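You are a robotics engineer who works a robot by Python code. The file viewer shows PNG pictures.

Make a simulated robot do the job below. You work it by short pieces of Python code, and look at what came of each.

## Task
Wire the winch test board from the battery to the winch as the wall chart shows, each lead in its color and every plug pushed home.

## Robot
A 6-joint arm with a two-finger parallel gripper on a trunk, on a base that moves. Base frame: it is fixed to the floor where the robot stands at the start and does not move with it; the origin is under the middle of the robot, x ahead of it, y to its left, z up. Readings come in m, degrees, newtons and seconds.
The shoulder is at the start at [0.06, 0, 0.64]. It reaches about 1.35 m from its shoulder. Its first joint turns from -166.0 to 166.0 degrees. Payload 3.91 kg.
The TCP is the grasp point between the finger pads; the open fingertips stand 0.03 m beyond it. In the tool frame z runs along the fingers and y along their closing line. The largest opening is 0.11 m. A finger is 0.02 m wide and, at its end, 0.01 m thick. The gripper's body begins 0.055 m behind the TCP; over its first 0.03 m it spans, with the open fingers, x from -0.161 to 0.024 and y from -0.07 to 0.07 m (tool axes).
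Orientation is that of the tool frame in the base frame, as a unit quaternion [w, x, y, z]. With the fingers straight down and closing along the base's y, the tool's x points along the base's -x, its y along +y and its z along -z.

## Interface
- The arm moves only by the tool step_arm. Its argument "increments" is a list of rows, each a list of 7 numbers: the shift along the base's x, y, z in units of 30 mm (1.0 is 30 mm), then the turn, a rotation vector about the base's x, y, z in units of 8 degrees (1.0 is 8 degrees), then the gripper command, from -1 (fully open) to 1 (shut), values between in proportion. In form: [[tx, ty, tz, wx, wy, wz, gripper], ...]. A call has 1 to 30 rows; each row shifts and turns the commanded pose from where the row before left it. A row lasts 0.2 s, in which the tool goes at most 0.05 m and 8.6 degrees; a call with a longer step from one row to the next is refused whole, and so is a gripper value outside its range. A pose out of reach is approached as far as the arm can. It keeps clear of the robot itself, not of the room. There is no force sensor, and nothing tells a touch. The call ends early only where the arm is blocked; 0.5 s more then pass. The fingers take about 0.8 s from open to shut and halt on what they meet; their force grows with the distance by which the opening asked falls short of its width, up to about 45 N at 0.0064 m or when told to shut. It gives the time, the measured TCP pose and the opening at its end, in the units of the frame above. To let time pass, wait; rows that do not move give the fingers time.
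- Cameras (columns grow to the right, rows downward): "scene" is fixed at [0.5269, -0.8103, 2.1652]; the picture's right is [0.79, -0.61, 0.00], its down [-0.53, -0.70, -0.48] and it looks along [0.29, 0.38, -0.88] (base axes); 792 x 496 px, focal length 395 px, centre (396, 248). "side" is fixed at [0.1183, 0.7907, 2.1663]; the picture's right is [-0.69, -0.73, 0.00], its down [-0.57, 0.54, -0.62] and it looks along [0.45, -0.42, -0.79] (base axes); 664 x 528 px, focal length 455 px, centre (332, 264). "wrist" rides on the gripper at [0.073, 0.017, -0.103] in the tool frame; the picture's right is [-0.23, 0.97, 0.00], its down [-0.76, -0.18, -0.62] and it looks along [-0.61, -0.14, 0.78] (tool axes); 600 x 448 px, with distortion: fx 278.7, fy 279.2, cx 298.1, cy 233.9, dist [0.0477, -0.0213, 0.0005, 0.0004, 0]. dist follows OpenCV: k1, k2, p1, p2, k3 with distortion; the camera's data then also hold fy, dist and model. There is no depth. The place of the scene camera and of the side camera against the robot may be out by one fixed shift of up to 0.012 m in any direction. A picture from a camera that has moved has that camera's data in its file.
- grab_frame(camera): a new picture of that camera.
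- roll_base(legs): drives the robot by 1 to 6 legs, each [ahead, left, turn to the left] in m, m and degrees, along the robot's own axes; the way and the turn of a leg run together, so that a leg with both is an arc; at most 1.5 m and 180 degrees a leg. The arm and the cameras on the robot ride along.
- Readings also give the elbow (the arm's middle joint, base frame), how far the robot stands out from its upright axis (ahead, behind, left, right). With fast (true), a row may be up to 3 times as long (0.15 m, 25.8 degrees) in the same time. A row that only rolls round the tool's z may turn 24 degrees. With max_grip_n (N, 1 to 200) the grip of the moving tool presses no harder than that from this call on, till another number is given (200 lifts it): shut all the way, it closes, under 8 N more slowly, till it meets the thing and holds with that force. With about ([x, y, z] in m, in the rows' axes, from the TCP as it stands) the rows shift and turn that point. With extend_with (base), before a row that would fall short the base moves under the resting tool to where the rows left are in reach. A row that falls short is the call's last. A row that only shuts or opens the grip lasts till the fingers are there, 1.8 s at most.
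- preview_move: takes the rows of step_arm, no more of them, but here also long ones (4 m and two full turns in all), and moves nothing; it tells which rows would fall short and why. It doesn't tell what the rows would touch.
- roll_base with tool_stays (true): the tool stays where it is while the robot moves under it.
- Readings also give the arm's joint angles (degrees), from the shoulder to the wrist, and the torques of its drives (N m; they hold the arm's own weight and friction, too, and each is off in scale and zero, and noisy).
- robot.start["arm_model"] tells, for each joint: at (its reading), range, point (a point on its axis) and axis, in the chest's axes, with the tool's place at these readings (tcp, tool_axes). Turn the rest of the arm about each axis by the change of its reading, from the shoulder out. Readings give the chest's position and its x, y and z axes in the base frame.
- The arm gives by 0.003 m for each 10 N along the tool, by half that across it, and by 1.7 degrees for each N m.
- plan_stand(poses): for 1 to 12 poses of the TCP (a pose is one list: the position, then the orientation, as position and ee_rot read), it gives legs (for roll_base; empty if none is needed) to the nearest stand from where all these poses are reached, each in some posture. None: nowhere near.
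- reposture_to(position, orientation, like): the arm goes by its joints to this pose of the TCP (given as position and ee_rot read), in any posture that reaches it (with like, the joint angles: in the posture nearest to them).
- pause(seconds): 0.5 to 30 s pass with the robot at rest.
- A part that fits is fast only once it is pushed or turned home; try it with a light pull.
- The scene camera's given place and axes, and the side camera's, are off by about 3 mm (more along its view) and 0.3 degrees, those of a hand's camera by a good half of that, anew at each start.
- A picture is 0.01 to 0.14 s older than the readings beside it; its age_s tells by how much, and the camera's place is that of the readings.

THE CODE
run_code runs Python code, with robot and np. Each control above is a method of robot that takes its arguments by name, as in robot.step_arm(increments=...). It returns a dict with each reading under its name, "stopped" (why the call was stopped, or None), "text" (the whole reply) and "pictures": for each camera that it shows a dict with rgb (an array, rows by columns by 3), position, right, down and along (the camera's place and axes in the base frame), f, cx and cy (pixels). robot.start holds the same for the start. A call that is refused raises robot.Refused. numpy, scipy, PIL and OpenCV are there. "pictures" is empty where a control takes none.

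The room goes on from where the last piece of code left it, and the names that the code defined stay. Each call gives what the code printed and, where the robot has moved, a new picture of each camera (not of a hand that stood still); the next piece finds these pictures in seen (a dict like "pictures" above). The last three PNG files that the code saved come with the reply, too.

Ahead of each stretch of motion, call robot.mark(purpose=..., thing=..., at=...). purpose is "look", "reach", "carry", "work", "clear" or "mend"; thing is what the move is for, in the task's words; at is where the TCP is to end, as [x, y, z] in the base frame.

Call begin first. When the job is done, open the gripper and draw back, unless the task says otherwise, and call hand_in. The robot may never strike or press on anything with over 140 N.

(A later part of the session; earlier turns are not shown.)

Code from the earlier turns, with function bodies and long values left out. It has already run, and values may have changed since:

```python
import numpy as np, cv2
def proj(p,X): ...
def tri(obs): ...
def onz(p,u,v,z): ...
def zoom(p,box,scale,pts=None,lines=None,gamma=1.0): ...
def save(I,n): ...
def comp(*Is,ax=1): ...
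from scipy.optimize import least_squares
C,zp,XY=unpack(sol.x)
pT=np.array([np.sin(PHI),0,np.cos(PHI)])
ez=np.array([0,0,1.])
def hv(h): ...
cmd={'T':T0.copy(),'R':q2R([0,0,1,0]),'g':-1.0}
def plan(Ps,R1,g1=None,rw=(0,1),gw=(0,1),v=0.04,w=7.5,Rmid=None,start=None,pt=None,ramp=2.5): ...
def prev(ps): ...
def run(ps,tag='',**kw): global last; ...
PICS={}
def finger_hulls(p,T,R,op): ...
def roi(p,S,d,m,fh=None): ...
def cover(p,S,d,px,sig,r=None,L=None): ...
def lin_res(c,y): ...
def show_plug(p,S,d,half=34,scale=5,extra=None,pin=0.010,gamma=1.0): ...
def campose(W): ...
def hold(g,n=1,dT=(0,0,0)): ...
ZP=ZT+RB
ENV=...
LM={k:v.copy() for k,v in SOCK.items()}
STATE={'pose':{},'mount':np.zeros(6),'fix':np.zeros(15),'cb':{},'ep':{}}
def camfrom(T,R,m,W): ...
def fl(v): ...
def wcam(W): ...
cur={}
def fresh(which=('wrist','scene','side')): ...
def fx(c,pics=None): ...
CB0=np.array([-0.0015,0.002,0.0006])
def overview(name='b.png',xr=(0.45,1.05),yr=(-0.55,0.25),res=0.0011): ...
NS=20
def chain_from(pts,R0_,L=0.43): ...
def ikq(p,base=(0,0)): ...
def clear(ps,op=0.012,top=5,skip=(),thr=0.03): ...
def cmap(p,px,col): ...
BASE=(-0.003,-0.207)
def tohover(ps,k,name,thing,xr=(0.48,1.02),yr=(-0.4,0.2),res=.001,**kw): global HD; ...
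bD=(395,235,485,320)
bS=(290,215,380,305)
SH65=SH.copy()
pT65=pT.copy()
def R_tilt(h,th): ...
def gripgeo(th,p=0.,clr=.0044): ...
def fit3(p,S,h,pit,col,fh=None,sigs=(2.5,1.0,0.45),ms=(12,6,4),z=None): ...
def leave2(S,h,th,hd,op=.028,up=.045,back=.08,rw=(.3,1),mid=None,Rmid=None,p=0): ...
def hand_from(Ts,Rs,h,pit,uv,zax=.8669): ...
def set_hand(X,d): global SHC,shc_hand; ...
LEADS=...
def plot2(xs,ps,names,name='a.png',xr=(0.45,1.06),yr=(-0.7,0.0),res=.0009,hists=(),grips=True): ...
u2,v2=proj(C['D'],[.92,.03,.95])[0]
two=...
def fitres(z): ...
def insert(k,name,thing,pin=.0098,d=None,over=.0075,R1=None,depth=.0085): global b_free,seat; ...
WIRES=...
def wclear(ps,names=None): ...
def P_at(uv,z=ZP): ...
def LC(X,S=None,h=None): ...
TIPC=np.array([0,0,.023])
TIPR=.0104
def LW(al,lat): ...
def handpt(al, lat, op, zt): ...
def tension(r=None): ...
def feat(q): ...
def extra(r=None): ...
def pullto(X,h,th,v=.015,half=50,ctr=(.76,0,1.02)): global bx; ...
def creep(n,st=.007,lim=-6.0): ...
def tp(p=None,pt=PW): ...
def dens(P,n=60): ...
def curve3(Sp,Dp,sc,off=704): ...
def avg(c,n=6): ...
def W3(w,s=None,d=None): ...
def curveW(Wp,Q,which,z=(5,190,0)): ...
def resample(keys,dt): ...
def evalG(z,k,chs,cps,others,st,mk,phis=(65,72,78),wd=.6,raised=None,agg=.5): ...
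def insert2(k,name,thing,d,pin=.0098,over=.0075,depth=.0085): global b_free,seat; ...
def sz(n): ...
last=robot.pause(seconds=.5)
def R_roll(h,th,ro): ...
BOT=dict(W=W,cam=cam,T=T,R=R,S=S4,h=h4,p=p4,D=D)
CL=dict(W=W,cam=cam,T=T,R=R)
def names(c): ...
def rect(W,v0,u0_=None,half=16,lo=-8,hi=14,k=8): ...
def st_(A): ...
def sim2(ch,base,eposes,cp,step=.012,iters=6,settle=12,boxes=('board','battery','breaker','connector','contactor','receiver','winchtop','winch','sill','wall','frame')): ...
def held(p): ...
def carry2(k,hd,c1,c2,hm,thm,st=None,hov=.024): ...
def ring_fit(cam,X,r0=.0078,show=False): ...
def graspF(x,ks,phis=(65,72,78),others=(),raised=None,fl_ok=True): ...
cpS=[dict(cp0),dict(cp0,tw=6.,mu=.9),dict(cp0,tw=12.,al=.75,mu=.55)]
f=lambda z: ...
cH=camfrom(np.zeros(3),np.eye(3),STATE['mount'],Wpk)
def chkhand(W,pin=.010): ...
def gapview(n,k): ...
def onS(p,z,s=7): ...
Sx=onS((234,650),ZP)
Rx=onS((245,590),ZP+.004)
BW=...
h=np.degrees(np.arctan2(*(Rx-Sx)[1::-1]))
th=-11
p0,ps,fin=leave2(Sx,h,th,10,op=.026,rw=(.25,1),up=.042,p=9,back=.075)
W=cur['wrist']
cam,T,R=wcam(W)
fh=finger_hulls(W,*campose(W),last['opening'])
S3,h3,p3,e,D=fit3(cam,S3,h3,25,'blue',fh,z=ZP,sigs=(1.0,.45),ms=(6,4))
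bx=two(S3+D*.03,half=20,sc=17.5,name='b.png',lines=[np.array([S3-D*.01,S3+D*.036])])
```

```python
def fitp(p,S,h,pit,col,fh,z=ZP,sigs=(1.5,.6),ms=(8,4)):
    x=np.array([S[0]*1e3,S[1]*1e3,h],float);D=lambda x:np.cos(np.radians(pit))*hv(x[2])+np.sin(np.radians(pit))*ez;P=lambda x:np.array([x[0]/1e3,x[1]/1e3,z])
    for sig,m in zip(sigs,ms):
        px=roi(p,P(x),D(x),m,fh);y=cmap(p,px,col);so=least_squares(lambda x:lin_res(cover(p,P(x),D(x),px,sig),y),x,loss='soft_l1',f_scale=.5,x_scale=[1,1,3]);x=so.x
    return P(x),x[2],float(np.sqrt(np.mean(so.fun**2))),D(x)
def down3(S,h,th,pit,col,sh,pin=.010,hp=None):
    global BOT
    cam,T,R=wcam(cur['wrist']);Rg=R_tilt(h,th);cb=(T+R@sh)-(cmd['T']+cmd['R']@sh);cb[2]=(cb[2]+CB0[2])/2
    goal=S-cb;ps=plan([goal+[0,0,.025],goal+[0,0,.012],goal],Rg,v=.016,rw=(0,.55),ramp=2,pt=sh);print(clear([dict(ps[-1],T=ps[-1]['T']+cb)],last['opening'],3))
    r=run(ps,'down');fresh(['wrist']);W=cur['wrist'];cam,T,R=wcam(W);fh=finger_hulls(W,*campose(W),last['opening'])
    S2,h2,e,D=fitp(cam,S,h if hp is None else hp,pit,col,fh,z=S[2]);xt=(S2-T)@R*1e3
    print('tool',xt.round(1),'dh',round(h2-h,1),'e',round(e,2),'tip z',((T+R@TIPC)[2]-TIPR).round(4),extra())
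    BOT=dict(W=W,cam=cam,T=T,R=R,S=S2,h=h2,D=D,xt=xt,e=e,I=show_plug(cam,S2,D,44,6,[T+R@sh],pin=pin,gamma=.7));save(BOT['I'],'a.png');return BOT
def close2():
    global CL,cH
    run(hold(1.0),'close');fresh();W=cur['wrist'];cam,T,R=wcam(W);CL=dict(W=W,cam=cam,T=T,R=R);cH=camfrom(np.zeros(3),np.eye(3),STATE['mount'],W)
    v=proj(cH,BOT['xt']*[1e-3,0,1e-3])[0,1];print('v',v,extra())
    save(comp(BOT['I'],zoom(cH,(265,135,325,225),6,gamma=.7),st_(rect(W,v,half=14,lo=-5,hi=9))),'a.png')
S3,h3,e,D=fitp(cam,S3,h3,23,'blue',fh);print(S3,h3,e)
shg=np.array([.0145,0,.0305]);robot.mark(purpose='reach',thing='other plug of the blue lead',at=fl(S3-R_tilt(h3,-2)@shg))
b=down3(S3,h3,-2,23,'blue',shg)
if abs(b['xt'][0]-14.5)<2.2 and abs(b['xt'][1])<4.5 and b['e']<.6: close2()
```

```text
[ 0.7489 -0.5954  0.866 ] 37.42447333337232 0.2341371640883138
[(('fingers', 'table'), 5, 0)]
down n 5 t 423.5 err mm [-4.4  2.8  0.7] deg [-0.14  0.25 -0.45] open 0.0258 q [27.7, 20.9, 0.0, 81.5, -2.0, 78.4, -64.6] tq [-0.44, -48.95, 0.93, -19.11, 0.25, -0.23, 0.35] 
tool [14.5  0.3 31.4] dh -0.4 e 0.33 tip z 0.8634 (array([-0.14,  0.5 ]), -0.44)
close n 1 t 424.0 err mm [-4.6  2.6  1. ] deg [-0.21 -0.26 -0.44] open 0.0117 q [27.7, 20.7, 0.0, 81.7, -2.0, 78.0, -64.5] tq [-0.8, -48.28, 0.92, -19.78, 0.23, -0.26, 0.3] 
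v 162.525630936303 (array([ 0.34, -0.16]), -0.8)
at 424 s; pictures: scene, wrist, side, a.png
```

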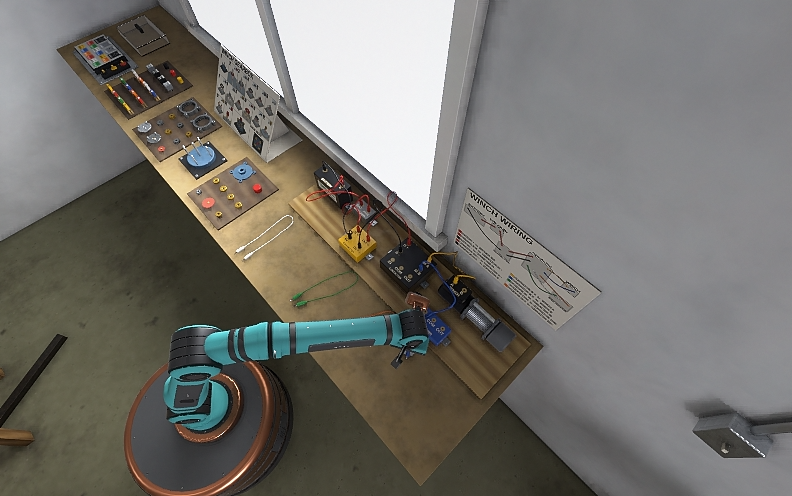

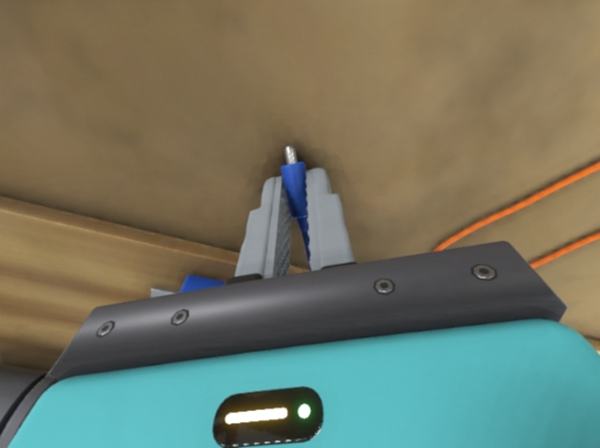

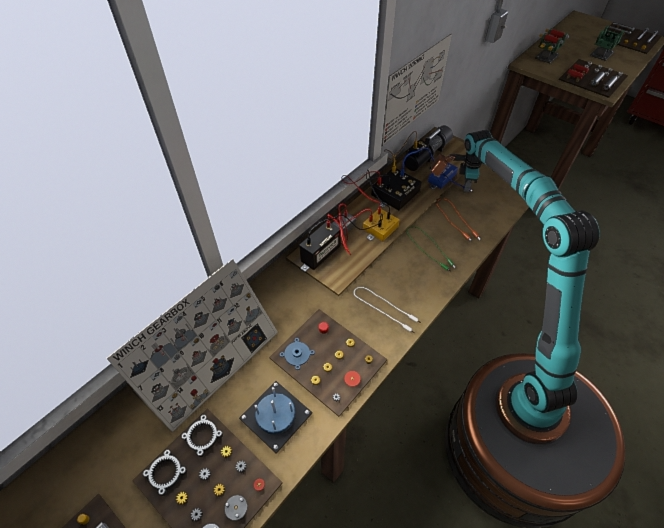

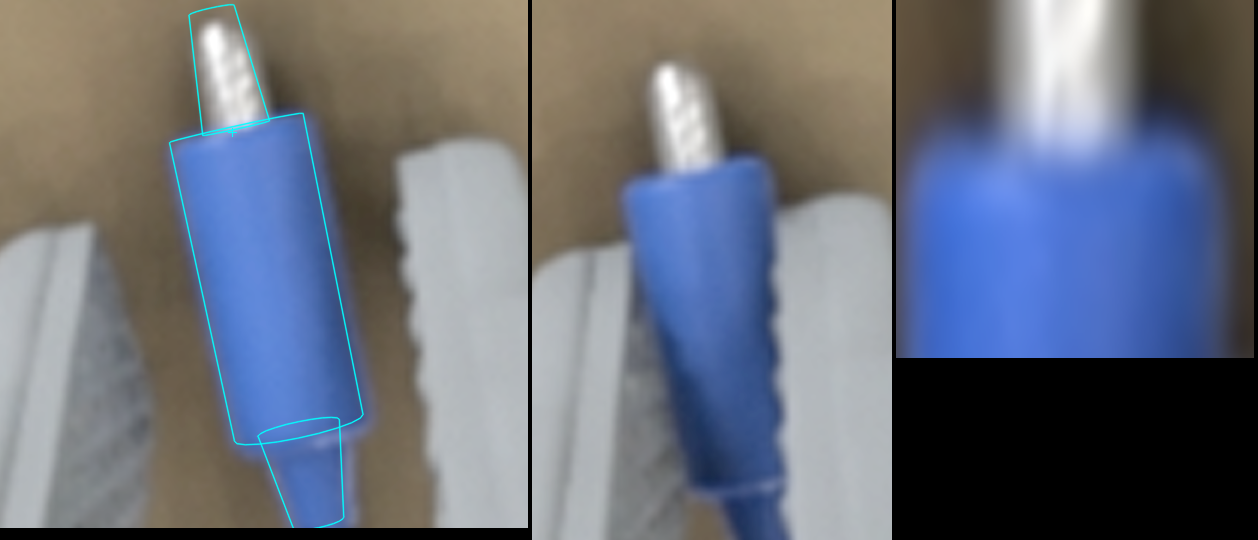

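```python
import time, inspect
X,d=hand_from([BOT['T'],CL['T']],[BOT['R'],CL['R']],37.4,23,(292.7,163.3),zax=.867)
print(X*1e3,d,np.degrees(np.arctan2(d[0],d[2])), 'std',SH65*1e3,pT65)
fresh();overview(xr=(0.45,1.15),yr=(-0.85,-0.05),res=0.001)
```

```text
[14.4549  0.5552 30.214 ] [0.9055 0.     0.4244] 64.88556209933677 std [12.9276  0.     34.3711] [0.9063 0.     0.4226]
at 424 s; pictures: b.png
```

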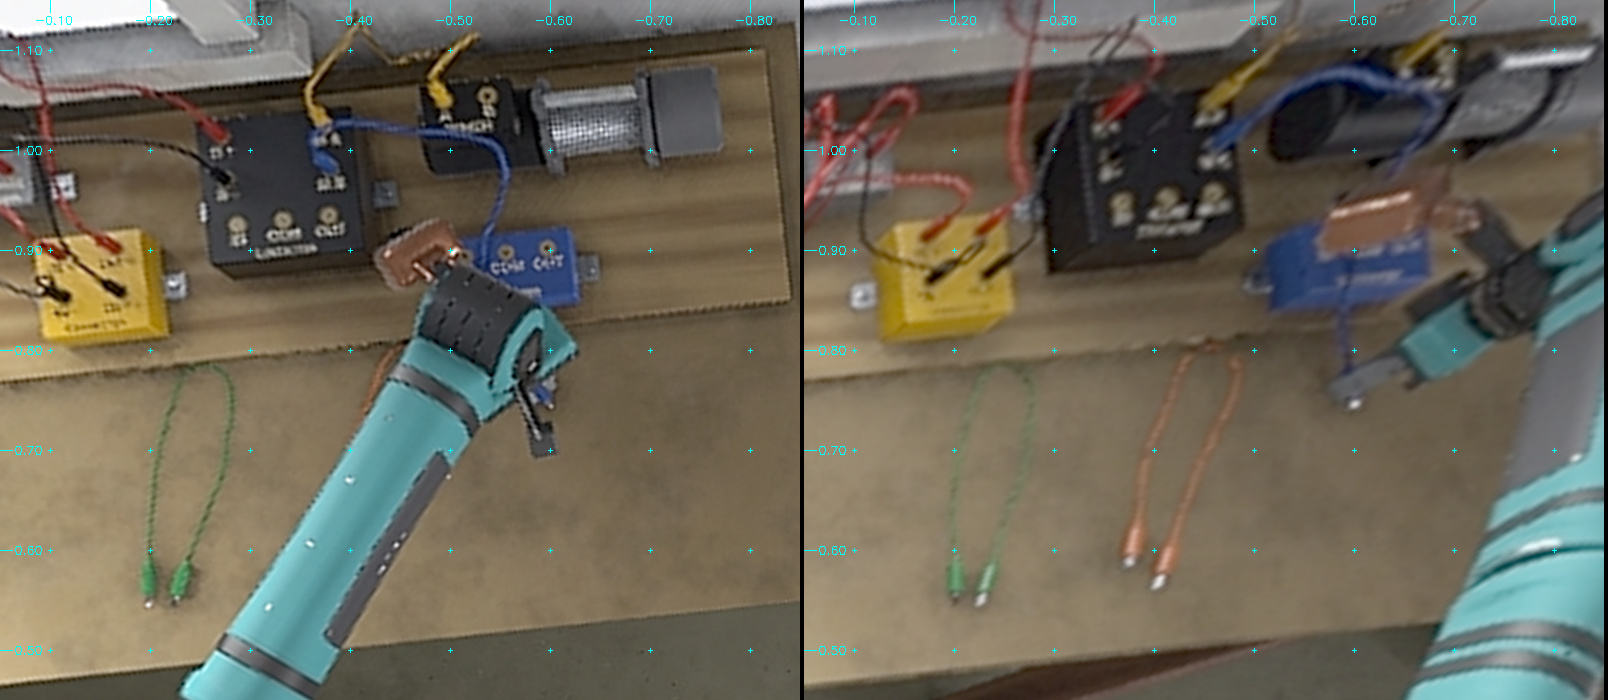

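```python
set_hand(X,d);HANDV=161.3
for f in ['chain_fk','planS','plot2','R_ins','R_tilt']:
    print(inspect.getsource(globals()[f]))
print(np.array(BW).shape, np.array(BW)[::max(1,len(BW)//12)].round(3), cpS, LM['MB'],LM['wB'],LM['wA'])
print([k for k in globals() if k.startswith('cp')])
```

```text
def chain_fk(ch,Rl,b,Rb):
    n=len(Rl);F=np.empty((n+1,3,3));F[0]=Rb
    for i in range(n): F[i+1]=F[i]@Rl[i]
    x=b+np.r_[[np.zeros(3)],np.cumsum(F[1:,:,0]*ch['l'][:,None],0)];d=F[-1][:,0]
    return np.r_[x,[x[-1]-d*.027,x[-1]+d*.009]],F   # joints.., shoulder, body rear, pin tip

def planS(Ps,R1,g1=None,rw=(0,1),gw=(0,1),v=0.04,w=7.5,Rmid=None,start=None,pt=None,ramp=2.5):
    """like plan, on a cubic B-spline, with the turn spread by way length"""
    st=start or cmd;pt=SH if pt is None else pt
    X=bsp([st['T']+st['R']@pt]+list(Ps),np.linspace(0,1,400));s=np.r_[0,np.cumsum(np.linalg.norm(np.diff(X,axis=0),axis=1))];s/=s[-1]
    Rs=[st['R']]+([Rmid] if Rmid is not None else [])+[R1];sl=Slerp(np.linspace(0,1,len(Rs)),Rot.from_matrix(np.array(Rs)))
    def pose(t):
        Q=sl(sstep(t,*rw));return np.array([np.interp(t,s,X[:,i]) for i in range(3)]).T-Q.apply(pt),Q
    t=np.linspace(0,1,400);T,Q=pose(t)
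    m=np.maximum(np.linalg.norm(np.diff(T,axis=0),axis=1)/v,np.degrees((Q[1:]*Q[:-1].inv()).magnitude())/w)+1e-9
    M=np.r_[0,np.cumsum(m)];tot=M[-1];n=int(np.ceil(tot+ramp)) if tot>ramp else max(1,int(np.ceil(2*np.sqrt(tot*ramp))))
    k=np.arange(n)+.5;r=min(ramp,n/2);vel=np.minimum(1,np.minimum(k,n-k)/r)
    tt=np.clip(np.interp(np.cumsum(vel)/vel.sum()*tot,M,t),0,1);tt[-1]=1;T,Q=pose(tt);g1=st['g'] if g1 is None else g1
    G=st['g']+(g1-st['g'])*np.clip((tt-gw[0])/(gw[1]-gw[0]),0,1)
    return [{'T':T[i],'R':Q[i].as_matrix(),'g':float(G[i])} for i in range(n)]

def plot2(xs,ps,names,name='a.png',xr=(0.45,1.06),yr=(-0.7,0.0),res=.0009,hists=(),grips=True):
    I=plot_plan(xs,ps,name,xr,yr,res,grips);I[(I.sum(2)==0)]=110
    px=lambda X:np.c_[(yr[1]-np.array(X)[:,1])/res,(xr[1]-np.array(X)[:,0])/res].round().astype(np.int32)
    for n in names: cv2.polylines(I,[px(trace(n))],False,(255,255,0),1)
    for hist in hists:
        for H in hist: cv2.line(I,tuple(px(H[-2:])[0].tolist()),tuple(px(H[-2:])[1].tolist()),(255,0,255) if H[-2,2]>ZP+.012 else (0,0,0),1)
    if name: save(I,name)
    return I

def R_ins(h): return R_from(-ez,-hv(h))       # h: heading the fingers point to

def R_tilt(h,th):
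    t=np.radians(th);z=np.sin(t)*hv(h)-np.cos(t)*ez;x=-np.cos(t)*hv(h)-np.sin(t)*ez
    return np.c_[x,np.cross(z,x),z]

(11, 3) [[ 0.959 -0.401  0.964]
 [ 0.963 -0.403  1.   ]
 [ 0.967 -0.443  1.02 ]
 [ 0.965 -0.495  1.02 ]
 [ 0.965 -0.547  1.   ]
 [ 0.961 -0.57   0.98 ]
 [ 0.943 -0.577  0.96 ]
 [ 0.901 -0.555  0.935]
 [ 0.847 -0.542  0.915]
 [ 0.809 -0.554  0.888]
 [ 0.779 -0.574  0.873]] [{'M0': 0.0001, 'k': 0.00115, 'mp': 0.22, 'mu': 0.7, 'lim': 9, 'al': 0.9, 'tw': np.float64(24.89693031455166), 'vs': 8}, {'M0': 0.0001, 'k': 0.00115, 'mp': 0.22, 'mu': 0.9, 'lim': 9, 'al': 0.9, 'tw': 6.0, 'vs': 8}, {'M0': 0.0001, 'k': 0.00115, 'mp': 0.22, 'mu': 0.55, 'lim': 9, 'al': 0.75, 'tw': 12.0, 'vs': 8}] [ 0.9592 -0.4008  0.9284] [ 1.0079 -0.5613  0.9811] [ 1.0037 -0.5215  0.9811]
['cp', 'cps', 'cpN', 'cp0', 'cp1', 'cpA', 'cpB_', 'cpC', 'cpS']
at 424 s; pictures: none, as the robot has not moved
```

```python
Sh,Rh=held(cmd);wd=-(Rh@pT);print(Sh,wd)
pts=np.r_[np.array(BW)[:-1],[Sh+wd*.036],[Sh]]
from scipy.interpolate import PchipInterpolator, CubicSpline
s_=np.r_[0,np.cumsum(np.linalg.norm(np.diff(pts[:-1],axis=0),axis=1))];cs=CubicSpline(s_,pts[:-1],bc_type=((1,[0,0,1.]),(1,-wd)))
dense=np.r_[cs(np.linspace(0,s_[-1],200)),[Sh]]
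print('length',np.linalg.norm(np.diff(dense,axis=0),axis=1).sum())
Rb=np.c_[ez,[1,0,0],np.cross(ez,[1,0,0])]
chB=chain_from(dense,Rb);baseB=(dense[0],Rb)
res={}
for key,(hd,c1,c2,hm,thm) in {'a':(20,(0.78,-0.59,1.0),(0.90,-0.575,1.07),30,30),'b':(40,(0.78,-0.59,1.0),(0.90,-0.60,1.07),38,30),'c':(20,(0.78,-0.56,1.0),(0.88,-0.52,1.07),30,30),'d':(55,(0.78,-0.62,1.0),(0.92,-0.64,1.07),45,30)}.items():
    ps=carry2('wB',hd,c1,c2,hm,thm,hov=.03)
    ep=[held(cmd)]+[held(p) for p in ps]+[(LM['wB'],ps[-1]['R'])]
    out=[]
    for cp_ in cpS[:2]:
        x,hist=sim2(chB,baseB,ep,cp_);out.append(x)
    res[key]=(ps,out)
    print(key,len(ps),clear(ps[1:],.012,4),prev(ps));print(out[0][::3].round(3).tolist())
save(comp(*[plot2(res[k][1],res[k][0],[],None,xr=(0.7,1.15),yr=(-0.75,-0.3),res=.0012,grips=False) for k in res]),'a.png')
```

```text
[ 0.7517 -0.5965  0.8665] [0.7304 0.5589 0.3926]
length 0.48851356828741394
a 16 [(('fingers', 'plug wA'), 21, 14)] every row is in reach
[[0.959, -0.401, 0.964], [1.005, -0.4, 1.005], [1.062, -0.435, 1.0], [1.09, -0.482, 0.961], [1.087, -0.535, 0.983], [1.082, -0.536, 1.05], [1.029, -0.555, 1.055], [1.008, -0.561, 0.981]]
b 15 [(('fingers', 'plug wA'), 21, 13)] every row is in reach
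[[0.959, -0.401, 0.964], [1.007, -0.407, 1.002], [1.063, -0.442, 0.989], [1.09, -0.482, 0.943], [1.082, -0.533, 0.959], [1.082, -0.528, 1.027], [1.034, -0.548, 1.05], [1.008, -0.561, 0.981]]
c 16 [(('fingers', 'plug wA'), 21, 14)] every row is in reach
[[0.959, -0.401, 0.964], [0.932, -0.387, 1.021], [0.88, -0.408, 1.057], [0.846, -0.457, 1.088], [0.86, -0.516, 1.085], [0.92, -0.538, 1.063], [0.986, -0.551, 1.054], [1.008, -0.561, 0.981]]
d 16 [(('fingers', 'plug wA'), 23, 14)] every row is in reach
[[0.959, -0.401, 0.964], [1.001, -0.404, 1.009], [1.056, -0.443, 1.016], [1.091, -0.489, 0.983], [1.072, -0.536, 0.998], [1.063, -0.53, 1.064], [1.015, -0.551, 1.06], [1.008, -0.561, 0.981]]
Traceback (most recent call last):
  File "code273", line 18, in <module>
    save(comp(*[plot2(res[k][1],res[k][0],[],None,xr=(0.7,1.15),yr=(-0.75,-0.3),res=.0012,grips=False) for k in res]),'a.png')
                ~~~~~^^^^^^^^^^^^^^^^^^^^^^^^^^^^^^^^^^^^^^^^^^^^^^^^^^^^^^^^^^^^^^^^^^^^^^^^^^^^^^^^^
  File "code108", line 3, in plot2
    I=plot_plan(xs,ps,name,xr,yr,res,grips);I[(I.sum(2)==0)]=110
  File "code47", line 22, in plot_plan
    save(I,name);return I
    ~~~~^^^^^^^^
  File "code3", line 22, in save
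    def save(I,n): Image.fromarray(I).save(n)
                   ~~~~~~~~~~~~~~~~~~~~~~~^^^
ValueError: unknown file extension:
at 424 s; pictures: scene, wrist, side
```

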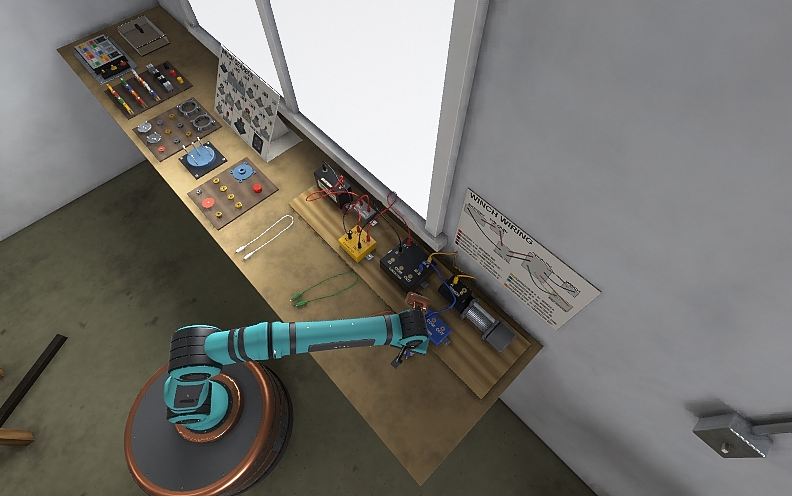

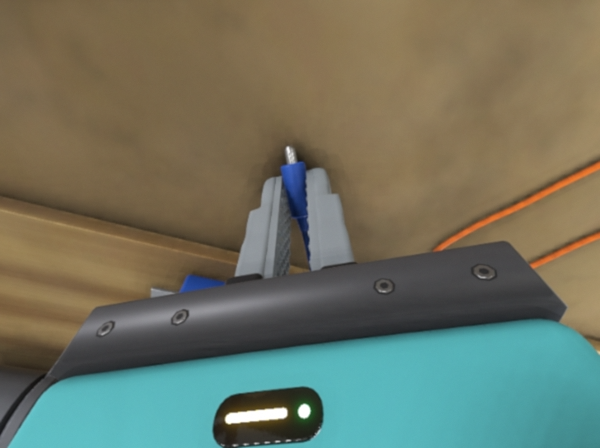

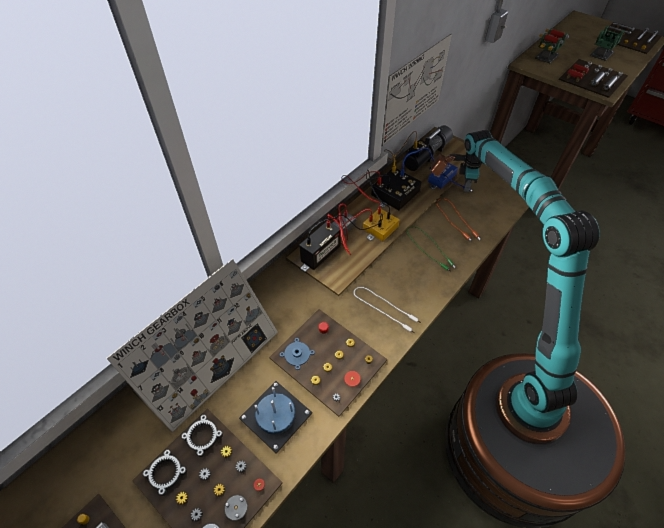

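```python
ps=res['a'][0]
print([x[::3].round(2).tolist() for x in res['a'][1][1:]])
tohover(ps,'wB','hover19','blue lead, plug for winch B',xr=(0.7,1.2),yr=(-0.8,-0.2),res=.0008)
```

```text
[[[0.96, -0.4, 0.96], [0.93, -0.4, 1.02], [0.87, -0.43, 1.04], [0.83, -0.48, 1.07], [0.85, -0.53, 1.07], [0.92, -0.55, 1.06], [0.99, -0.56, 1.05], [1.01, -0.56, 0.98]]]
hover19 n 16 t 427.7 err mm [-4.5  0.8 -1.6] deg [ 0.25  0.29 -0.3 ] open 0.0117 q [29.3, 27.1, 0.0, 69.7, 63.0, 50.6, -77.5] tq [-1.07, -54.64, 0.85, -20.27, 1.01, -0.32, 0.38]
at 428 s; pictures: scene, wrist, side, a.png, b.png
```

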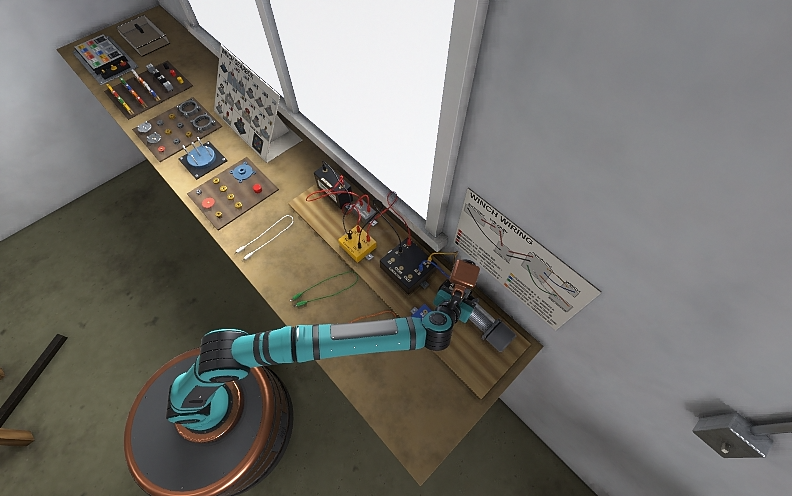

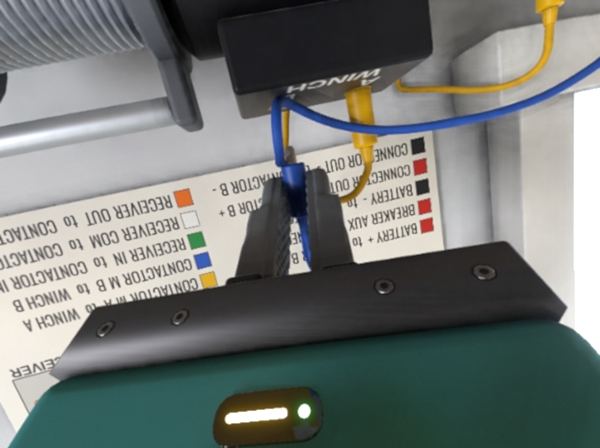

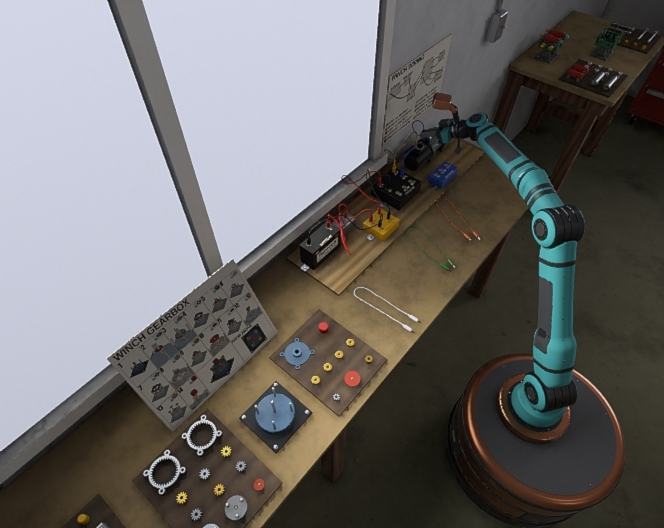

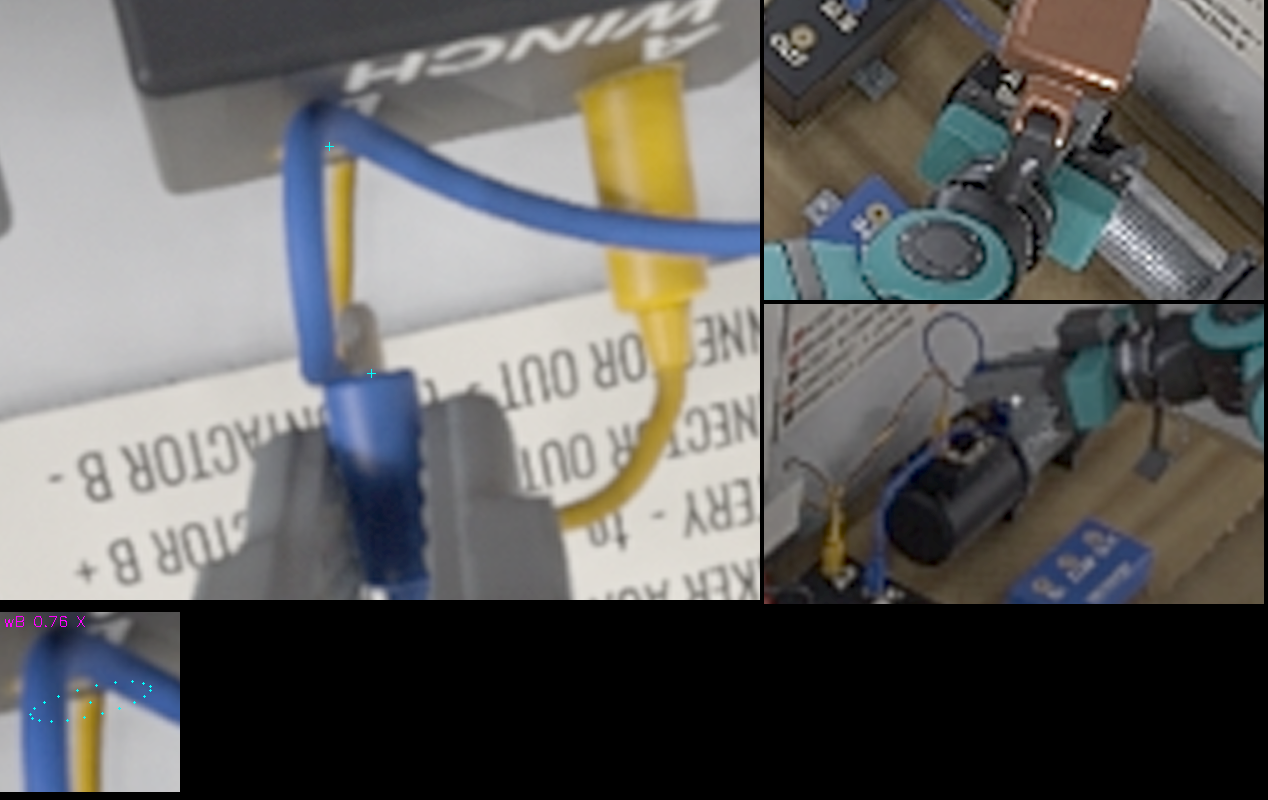

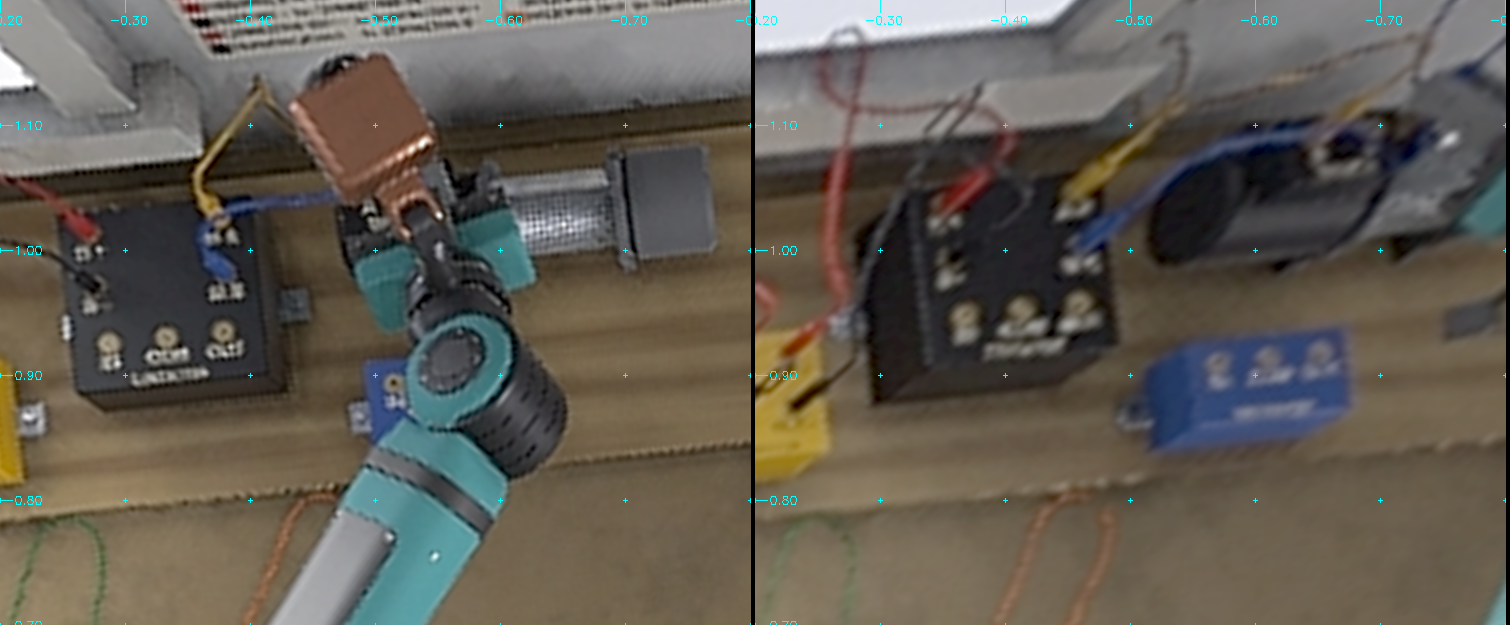

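```python
fresh()
cam=PICS['hover19']['cam']
A=zoom(cam,(240,70,400,230),5,[LM['wB'],LM['wA']],None,.6)
u,v=proj(C['D'],LM['wB'])[0];print(u,v)
avg(6) if False else None
B=zoom(fx('D'),(u-40,v-38,u+26,v+28),12,gamma=.6)
save(comp(A,B),'a.png')
```

```text
420.3876933825465 142.46248889275597
at 428 s; pictures: a.png
```

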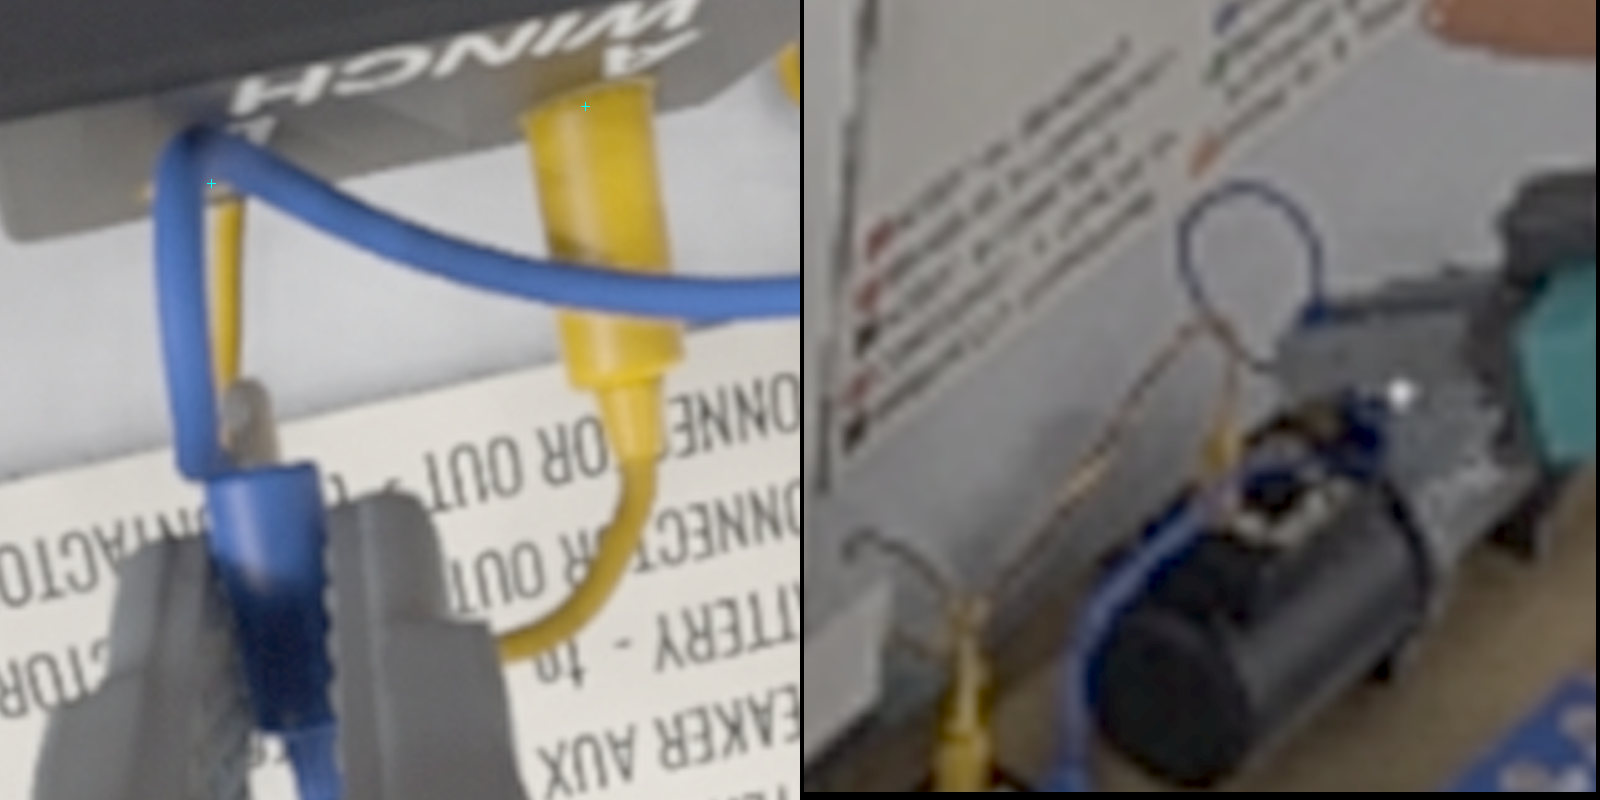

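```python
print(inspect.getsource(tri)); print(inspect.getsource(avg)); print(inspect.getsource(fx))
avg(8)
u,v=proj(C['D'],LM['wB'])[0];bD=(u-40,v-38,u+26,v+28)
u2,v2=proj(C['S'],LM['wB'])[0];bS=(u2-40,v2-45,u2+26,v2+21)
save(comp(zoom(fx('S'),bS,12,gamma=.55),zoom(fx('D'),bD,12,gamma=.5)),'a.png')
save(zoom(cam,(150,0,600,300),3,gamma=.7),'b.png')
```

```text
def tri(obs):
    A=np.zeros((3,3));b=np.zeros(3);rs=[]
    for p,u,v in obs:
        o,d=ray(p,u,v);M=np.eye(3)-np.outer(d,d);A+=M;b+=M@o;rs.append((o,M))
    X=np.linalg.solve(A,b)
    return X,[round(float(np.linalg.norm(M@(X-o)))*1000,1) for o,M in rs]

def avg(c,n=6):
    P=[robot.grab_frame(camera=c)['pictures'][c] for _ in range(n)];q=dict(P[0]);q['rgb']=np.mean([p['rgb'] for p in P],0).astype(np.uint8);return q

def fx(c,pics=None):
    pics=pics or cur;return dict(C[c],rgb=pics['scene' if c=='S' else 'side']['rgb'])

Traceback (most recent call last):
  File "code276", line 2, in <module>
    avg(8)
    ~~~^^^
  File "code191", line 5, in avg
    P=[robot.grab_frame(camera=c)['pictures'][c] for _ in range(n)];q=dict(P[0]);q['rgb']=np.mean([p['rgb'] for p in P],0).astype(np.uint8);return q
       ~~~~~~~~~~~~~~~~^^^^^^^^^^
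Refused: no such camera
at 428 s; pictures: none, as the robot has not moved
```

```python
cur['scene']=avg('scene',8);cur['side']=avg('side',8)
u,v=proj(C['D'],LM['wB'])[0];bD=(u-40,v-38,u+26,v+28)
u2,v2=proj(C['S'],LM['wB'])[0];bS=(u2-40,v2-45,u2+26,v2+21)
save(comp(zoom(fx('S'),bS,12,gamma=.55),zoom(fx('D'),bD,12,gamma=.5)),'a.png')
save(zoom(cam,(150,0,600,300),3,gamma=.7),'b.png')
```

```text
at 428 s; pictures: a.png, b.png
```

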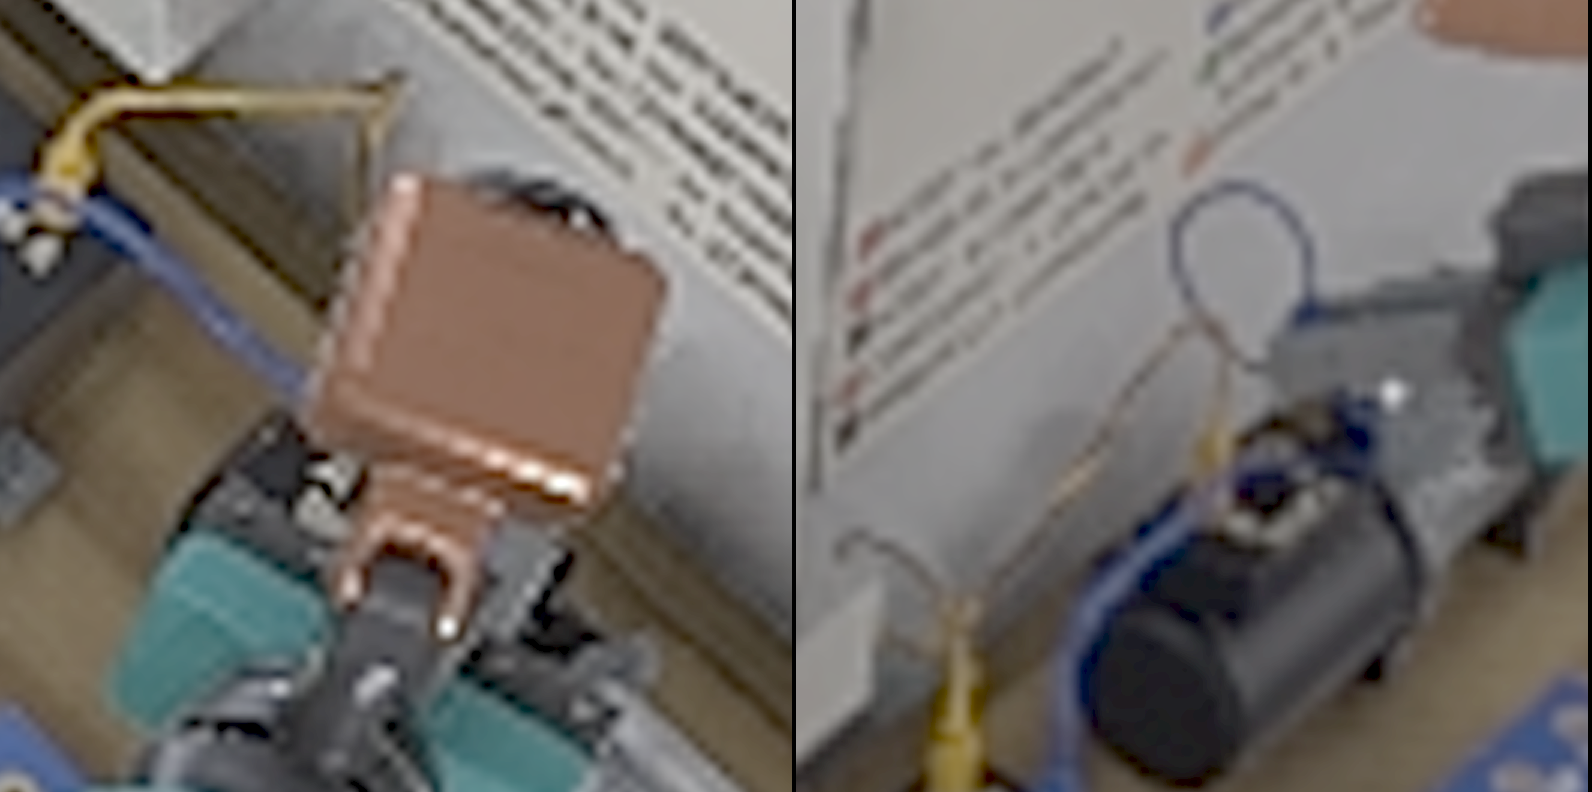

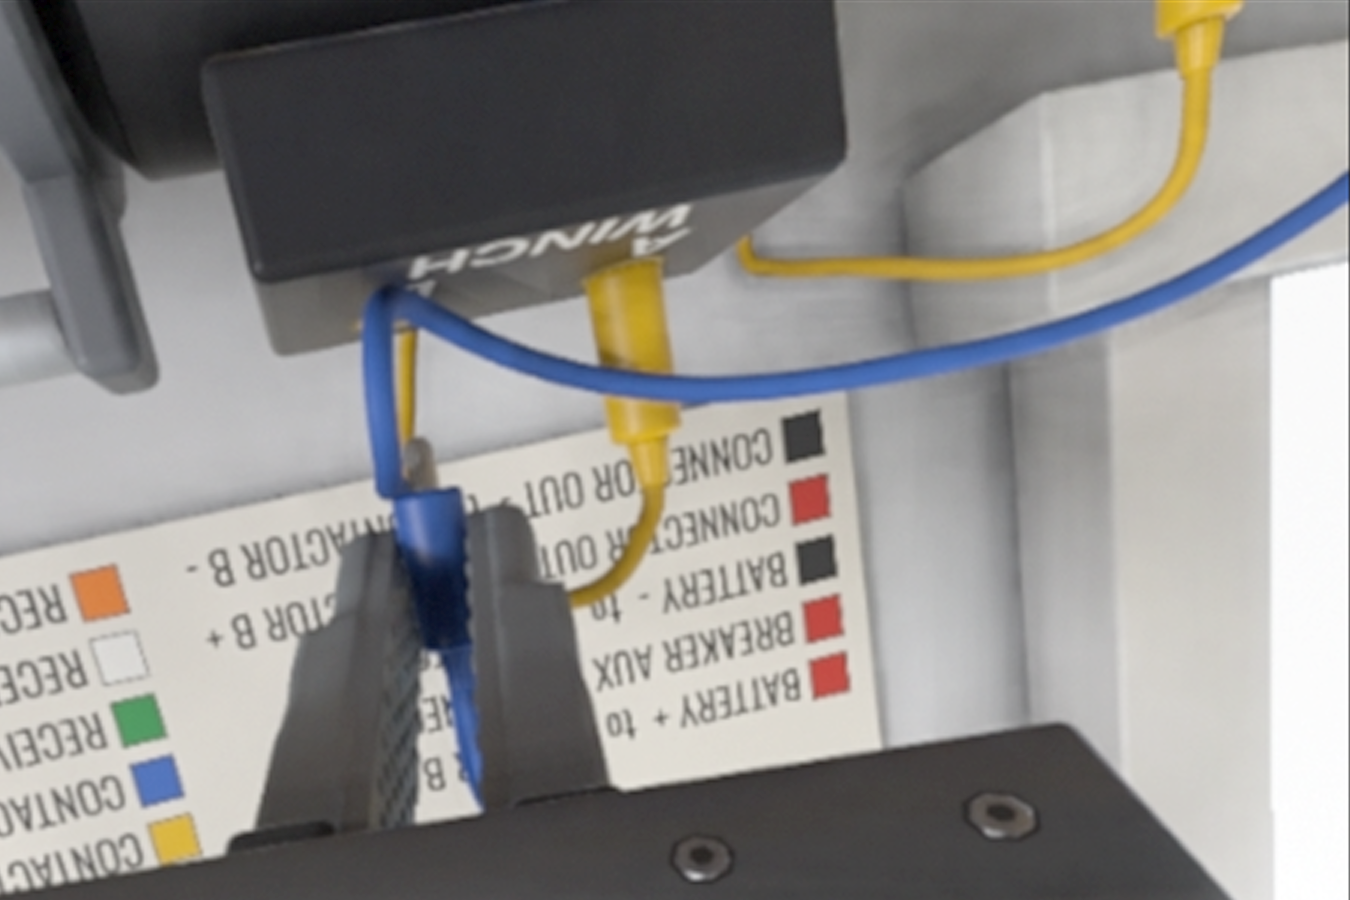

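```python
Dp=lambda x,y:((x-796)/12+bD[0],y/12+bD[1]);Sp_=lambda x,y:(x/12+bS[0],y/12+bS[1]);Wp=lambda x,y:(x/3+150,y/3)
Dloop=[(1308,305),(1305,255),(1280,207),(1235,186),(1195,200),(1176,245),(1190,298),(1225,342),(1265,372)]
Dfirst=[(1068,770),(1070,680),(1088,610),(1135,553),(1195,513),(1245,470),(1295,460),(1350,470)]
def match(camA,uvs,camB,curve):
    Dd=dens(np.c_[np.array(curve,float),np.zeros(len(curve))],150)[:,:2];out=[]
    for s in uvs:
        r=[tri([(camA,*s),(camB,*d)]) for d in Dd];i=int(np.argmin([x[1][0] for x in r]));out.append(np.r_[r[i][0],r[i][1][0]])
    return np.array(out)
print('loop top',match(C['S'],[Sp_(490,180),Sp_(545,190),Sp_(600,222)],C['D'],[Dp(*p) for p in Dloop]).round(3))
Wfirst=[(1345,185),(1200,275),(1000,345),(800,385),(650,385),(520,357),(440,318),(385,297)]
print('first',match(cam,[Wp(*p) for p in Wfirst],C['D'],[Dp(*p) for p in Dfirst]).round(3))
print('first S',match(cam,[Wp(*p) for p in Wfirst[:4]],C['S'],[Sp_(0,185),Sp_(90,210),Sp_(180,285),Sp_(300,390)]).round(3))
Dy=[(1212,430),(1226,370),(1205,325),(1170,350),(1100,440),(1040,525),(985,590)]
print('yellow',match(cam,[Wp(650,470),Wp(650,540),Wp(620,585),Wp(580,602)],C['D'],[Dp(*p) for p in Dy[:3]]).round(3),match(cam,[Wp(405,430),Wp(407,340)],C['D'],[Dp(*p) for p in Dy[2:]]).round(3))
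print('held',held(cmd)[0]);print(np.array([held(p)[0] for p in res['a'][0]]).round(3).tolist())
print(NS,list(LEADS),{k:np.round(v,3).tolist() for k,v in ENV.items() if k in('winch','winchtop','receiver','contactor','wall')} if 'ENV' in globals() else None)
```

```text
loop top [[ 1.028 -0.515  1.097  1.1  ]
 [ 1.037 -0.525  1.09   3.9  ]
 [ 1.047 -0.537  1.079  4.4  ]]
first [[ 0.971 -0.409  0.994  0.1  ]
 [ 0.981 -0.427  1.003  0.1  ]
 [ 0.988 -0.462  1.007  0.1  ]
 [ 0.989 -0.5    1.006  0.1  ]
 [ 0.996 -0.523  1.001  0.1  ]
 [ 1.    -0.544  0.992  0.   ]
 [ 1.008 -0.554  0.982  0.1  ]
 [ 1.01  -0.562  0.977  0.   ]]
first S [[ 0.972 -0.409  0.994  0.1  ]
 [ 0.979 -0.429  1.003  0.   ]
 [ 0.983 -0.467  1.007  0.1  ]
 [ 0.988 -0.501  1.006  0.1  ]]
yellow [[ 1.007 -0.52   1.015  0.   ]
 [ 1.006 -0.522  1.027  0.1  ]
 [ 1.012 -0.527  1.035  0.   ]
 [ 1.022 -0.532  1.038  0.   ]] [[ 1.06  -0.552  0.994  0.1  ]
 [ 1.067 -0.546  0.973  0.   ]]
held [ 1.0079 -0.5613  1.0111]
[[0.751, -0.596, 0.874], [0.751, -0.596, 0.896], [0.757, -0.594, 0.932], [0.769, -0.592, 0.964], [0.784, -0.589, 0.986], [0.8, -0.586, 1.003], [0.817, -0.584, 1.018], [0.834, -0.581, 1.029], [0.851, -0.579, 1.04], [0.871, -0.577, 1.049], [0.894, -0.575, 1.056], [0.926, -0.572, 1.06], [0.964, -0.569, 1.054], [0.996, -0.564, 1.037], [1.007, -0.562, 1.018], [1.008, -0.561, 1.011]]
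20 ['R3', 'orange', 'green', 'K2', 'blue'] {'wall': [1.035, 1.3, -2.0, 2.0, 0.0, 3.0], 'contactor': [0.834, 0.975, -0.52, -0.375, 0.86, 0.93], 'receiver': [0.777, 0.84, -0.712, -0.588, 0.86, 0.911], 'winchtop': [0.91, 0.965, -0.686, -0.597, 0.86, 0.982], 'winch': [0.89, 0.985, -0.9, -0.585, 0.86, 0.962]}
at 428 s; pictures: none, as the robot has not moved
```

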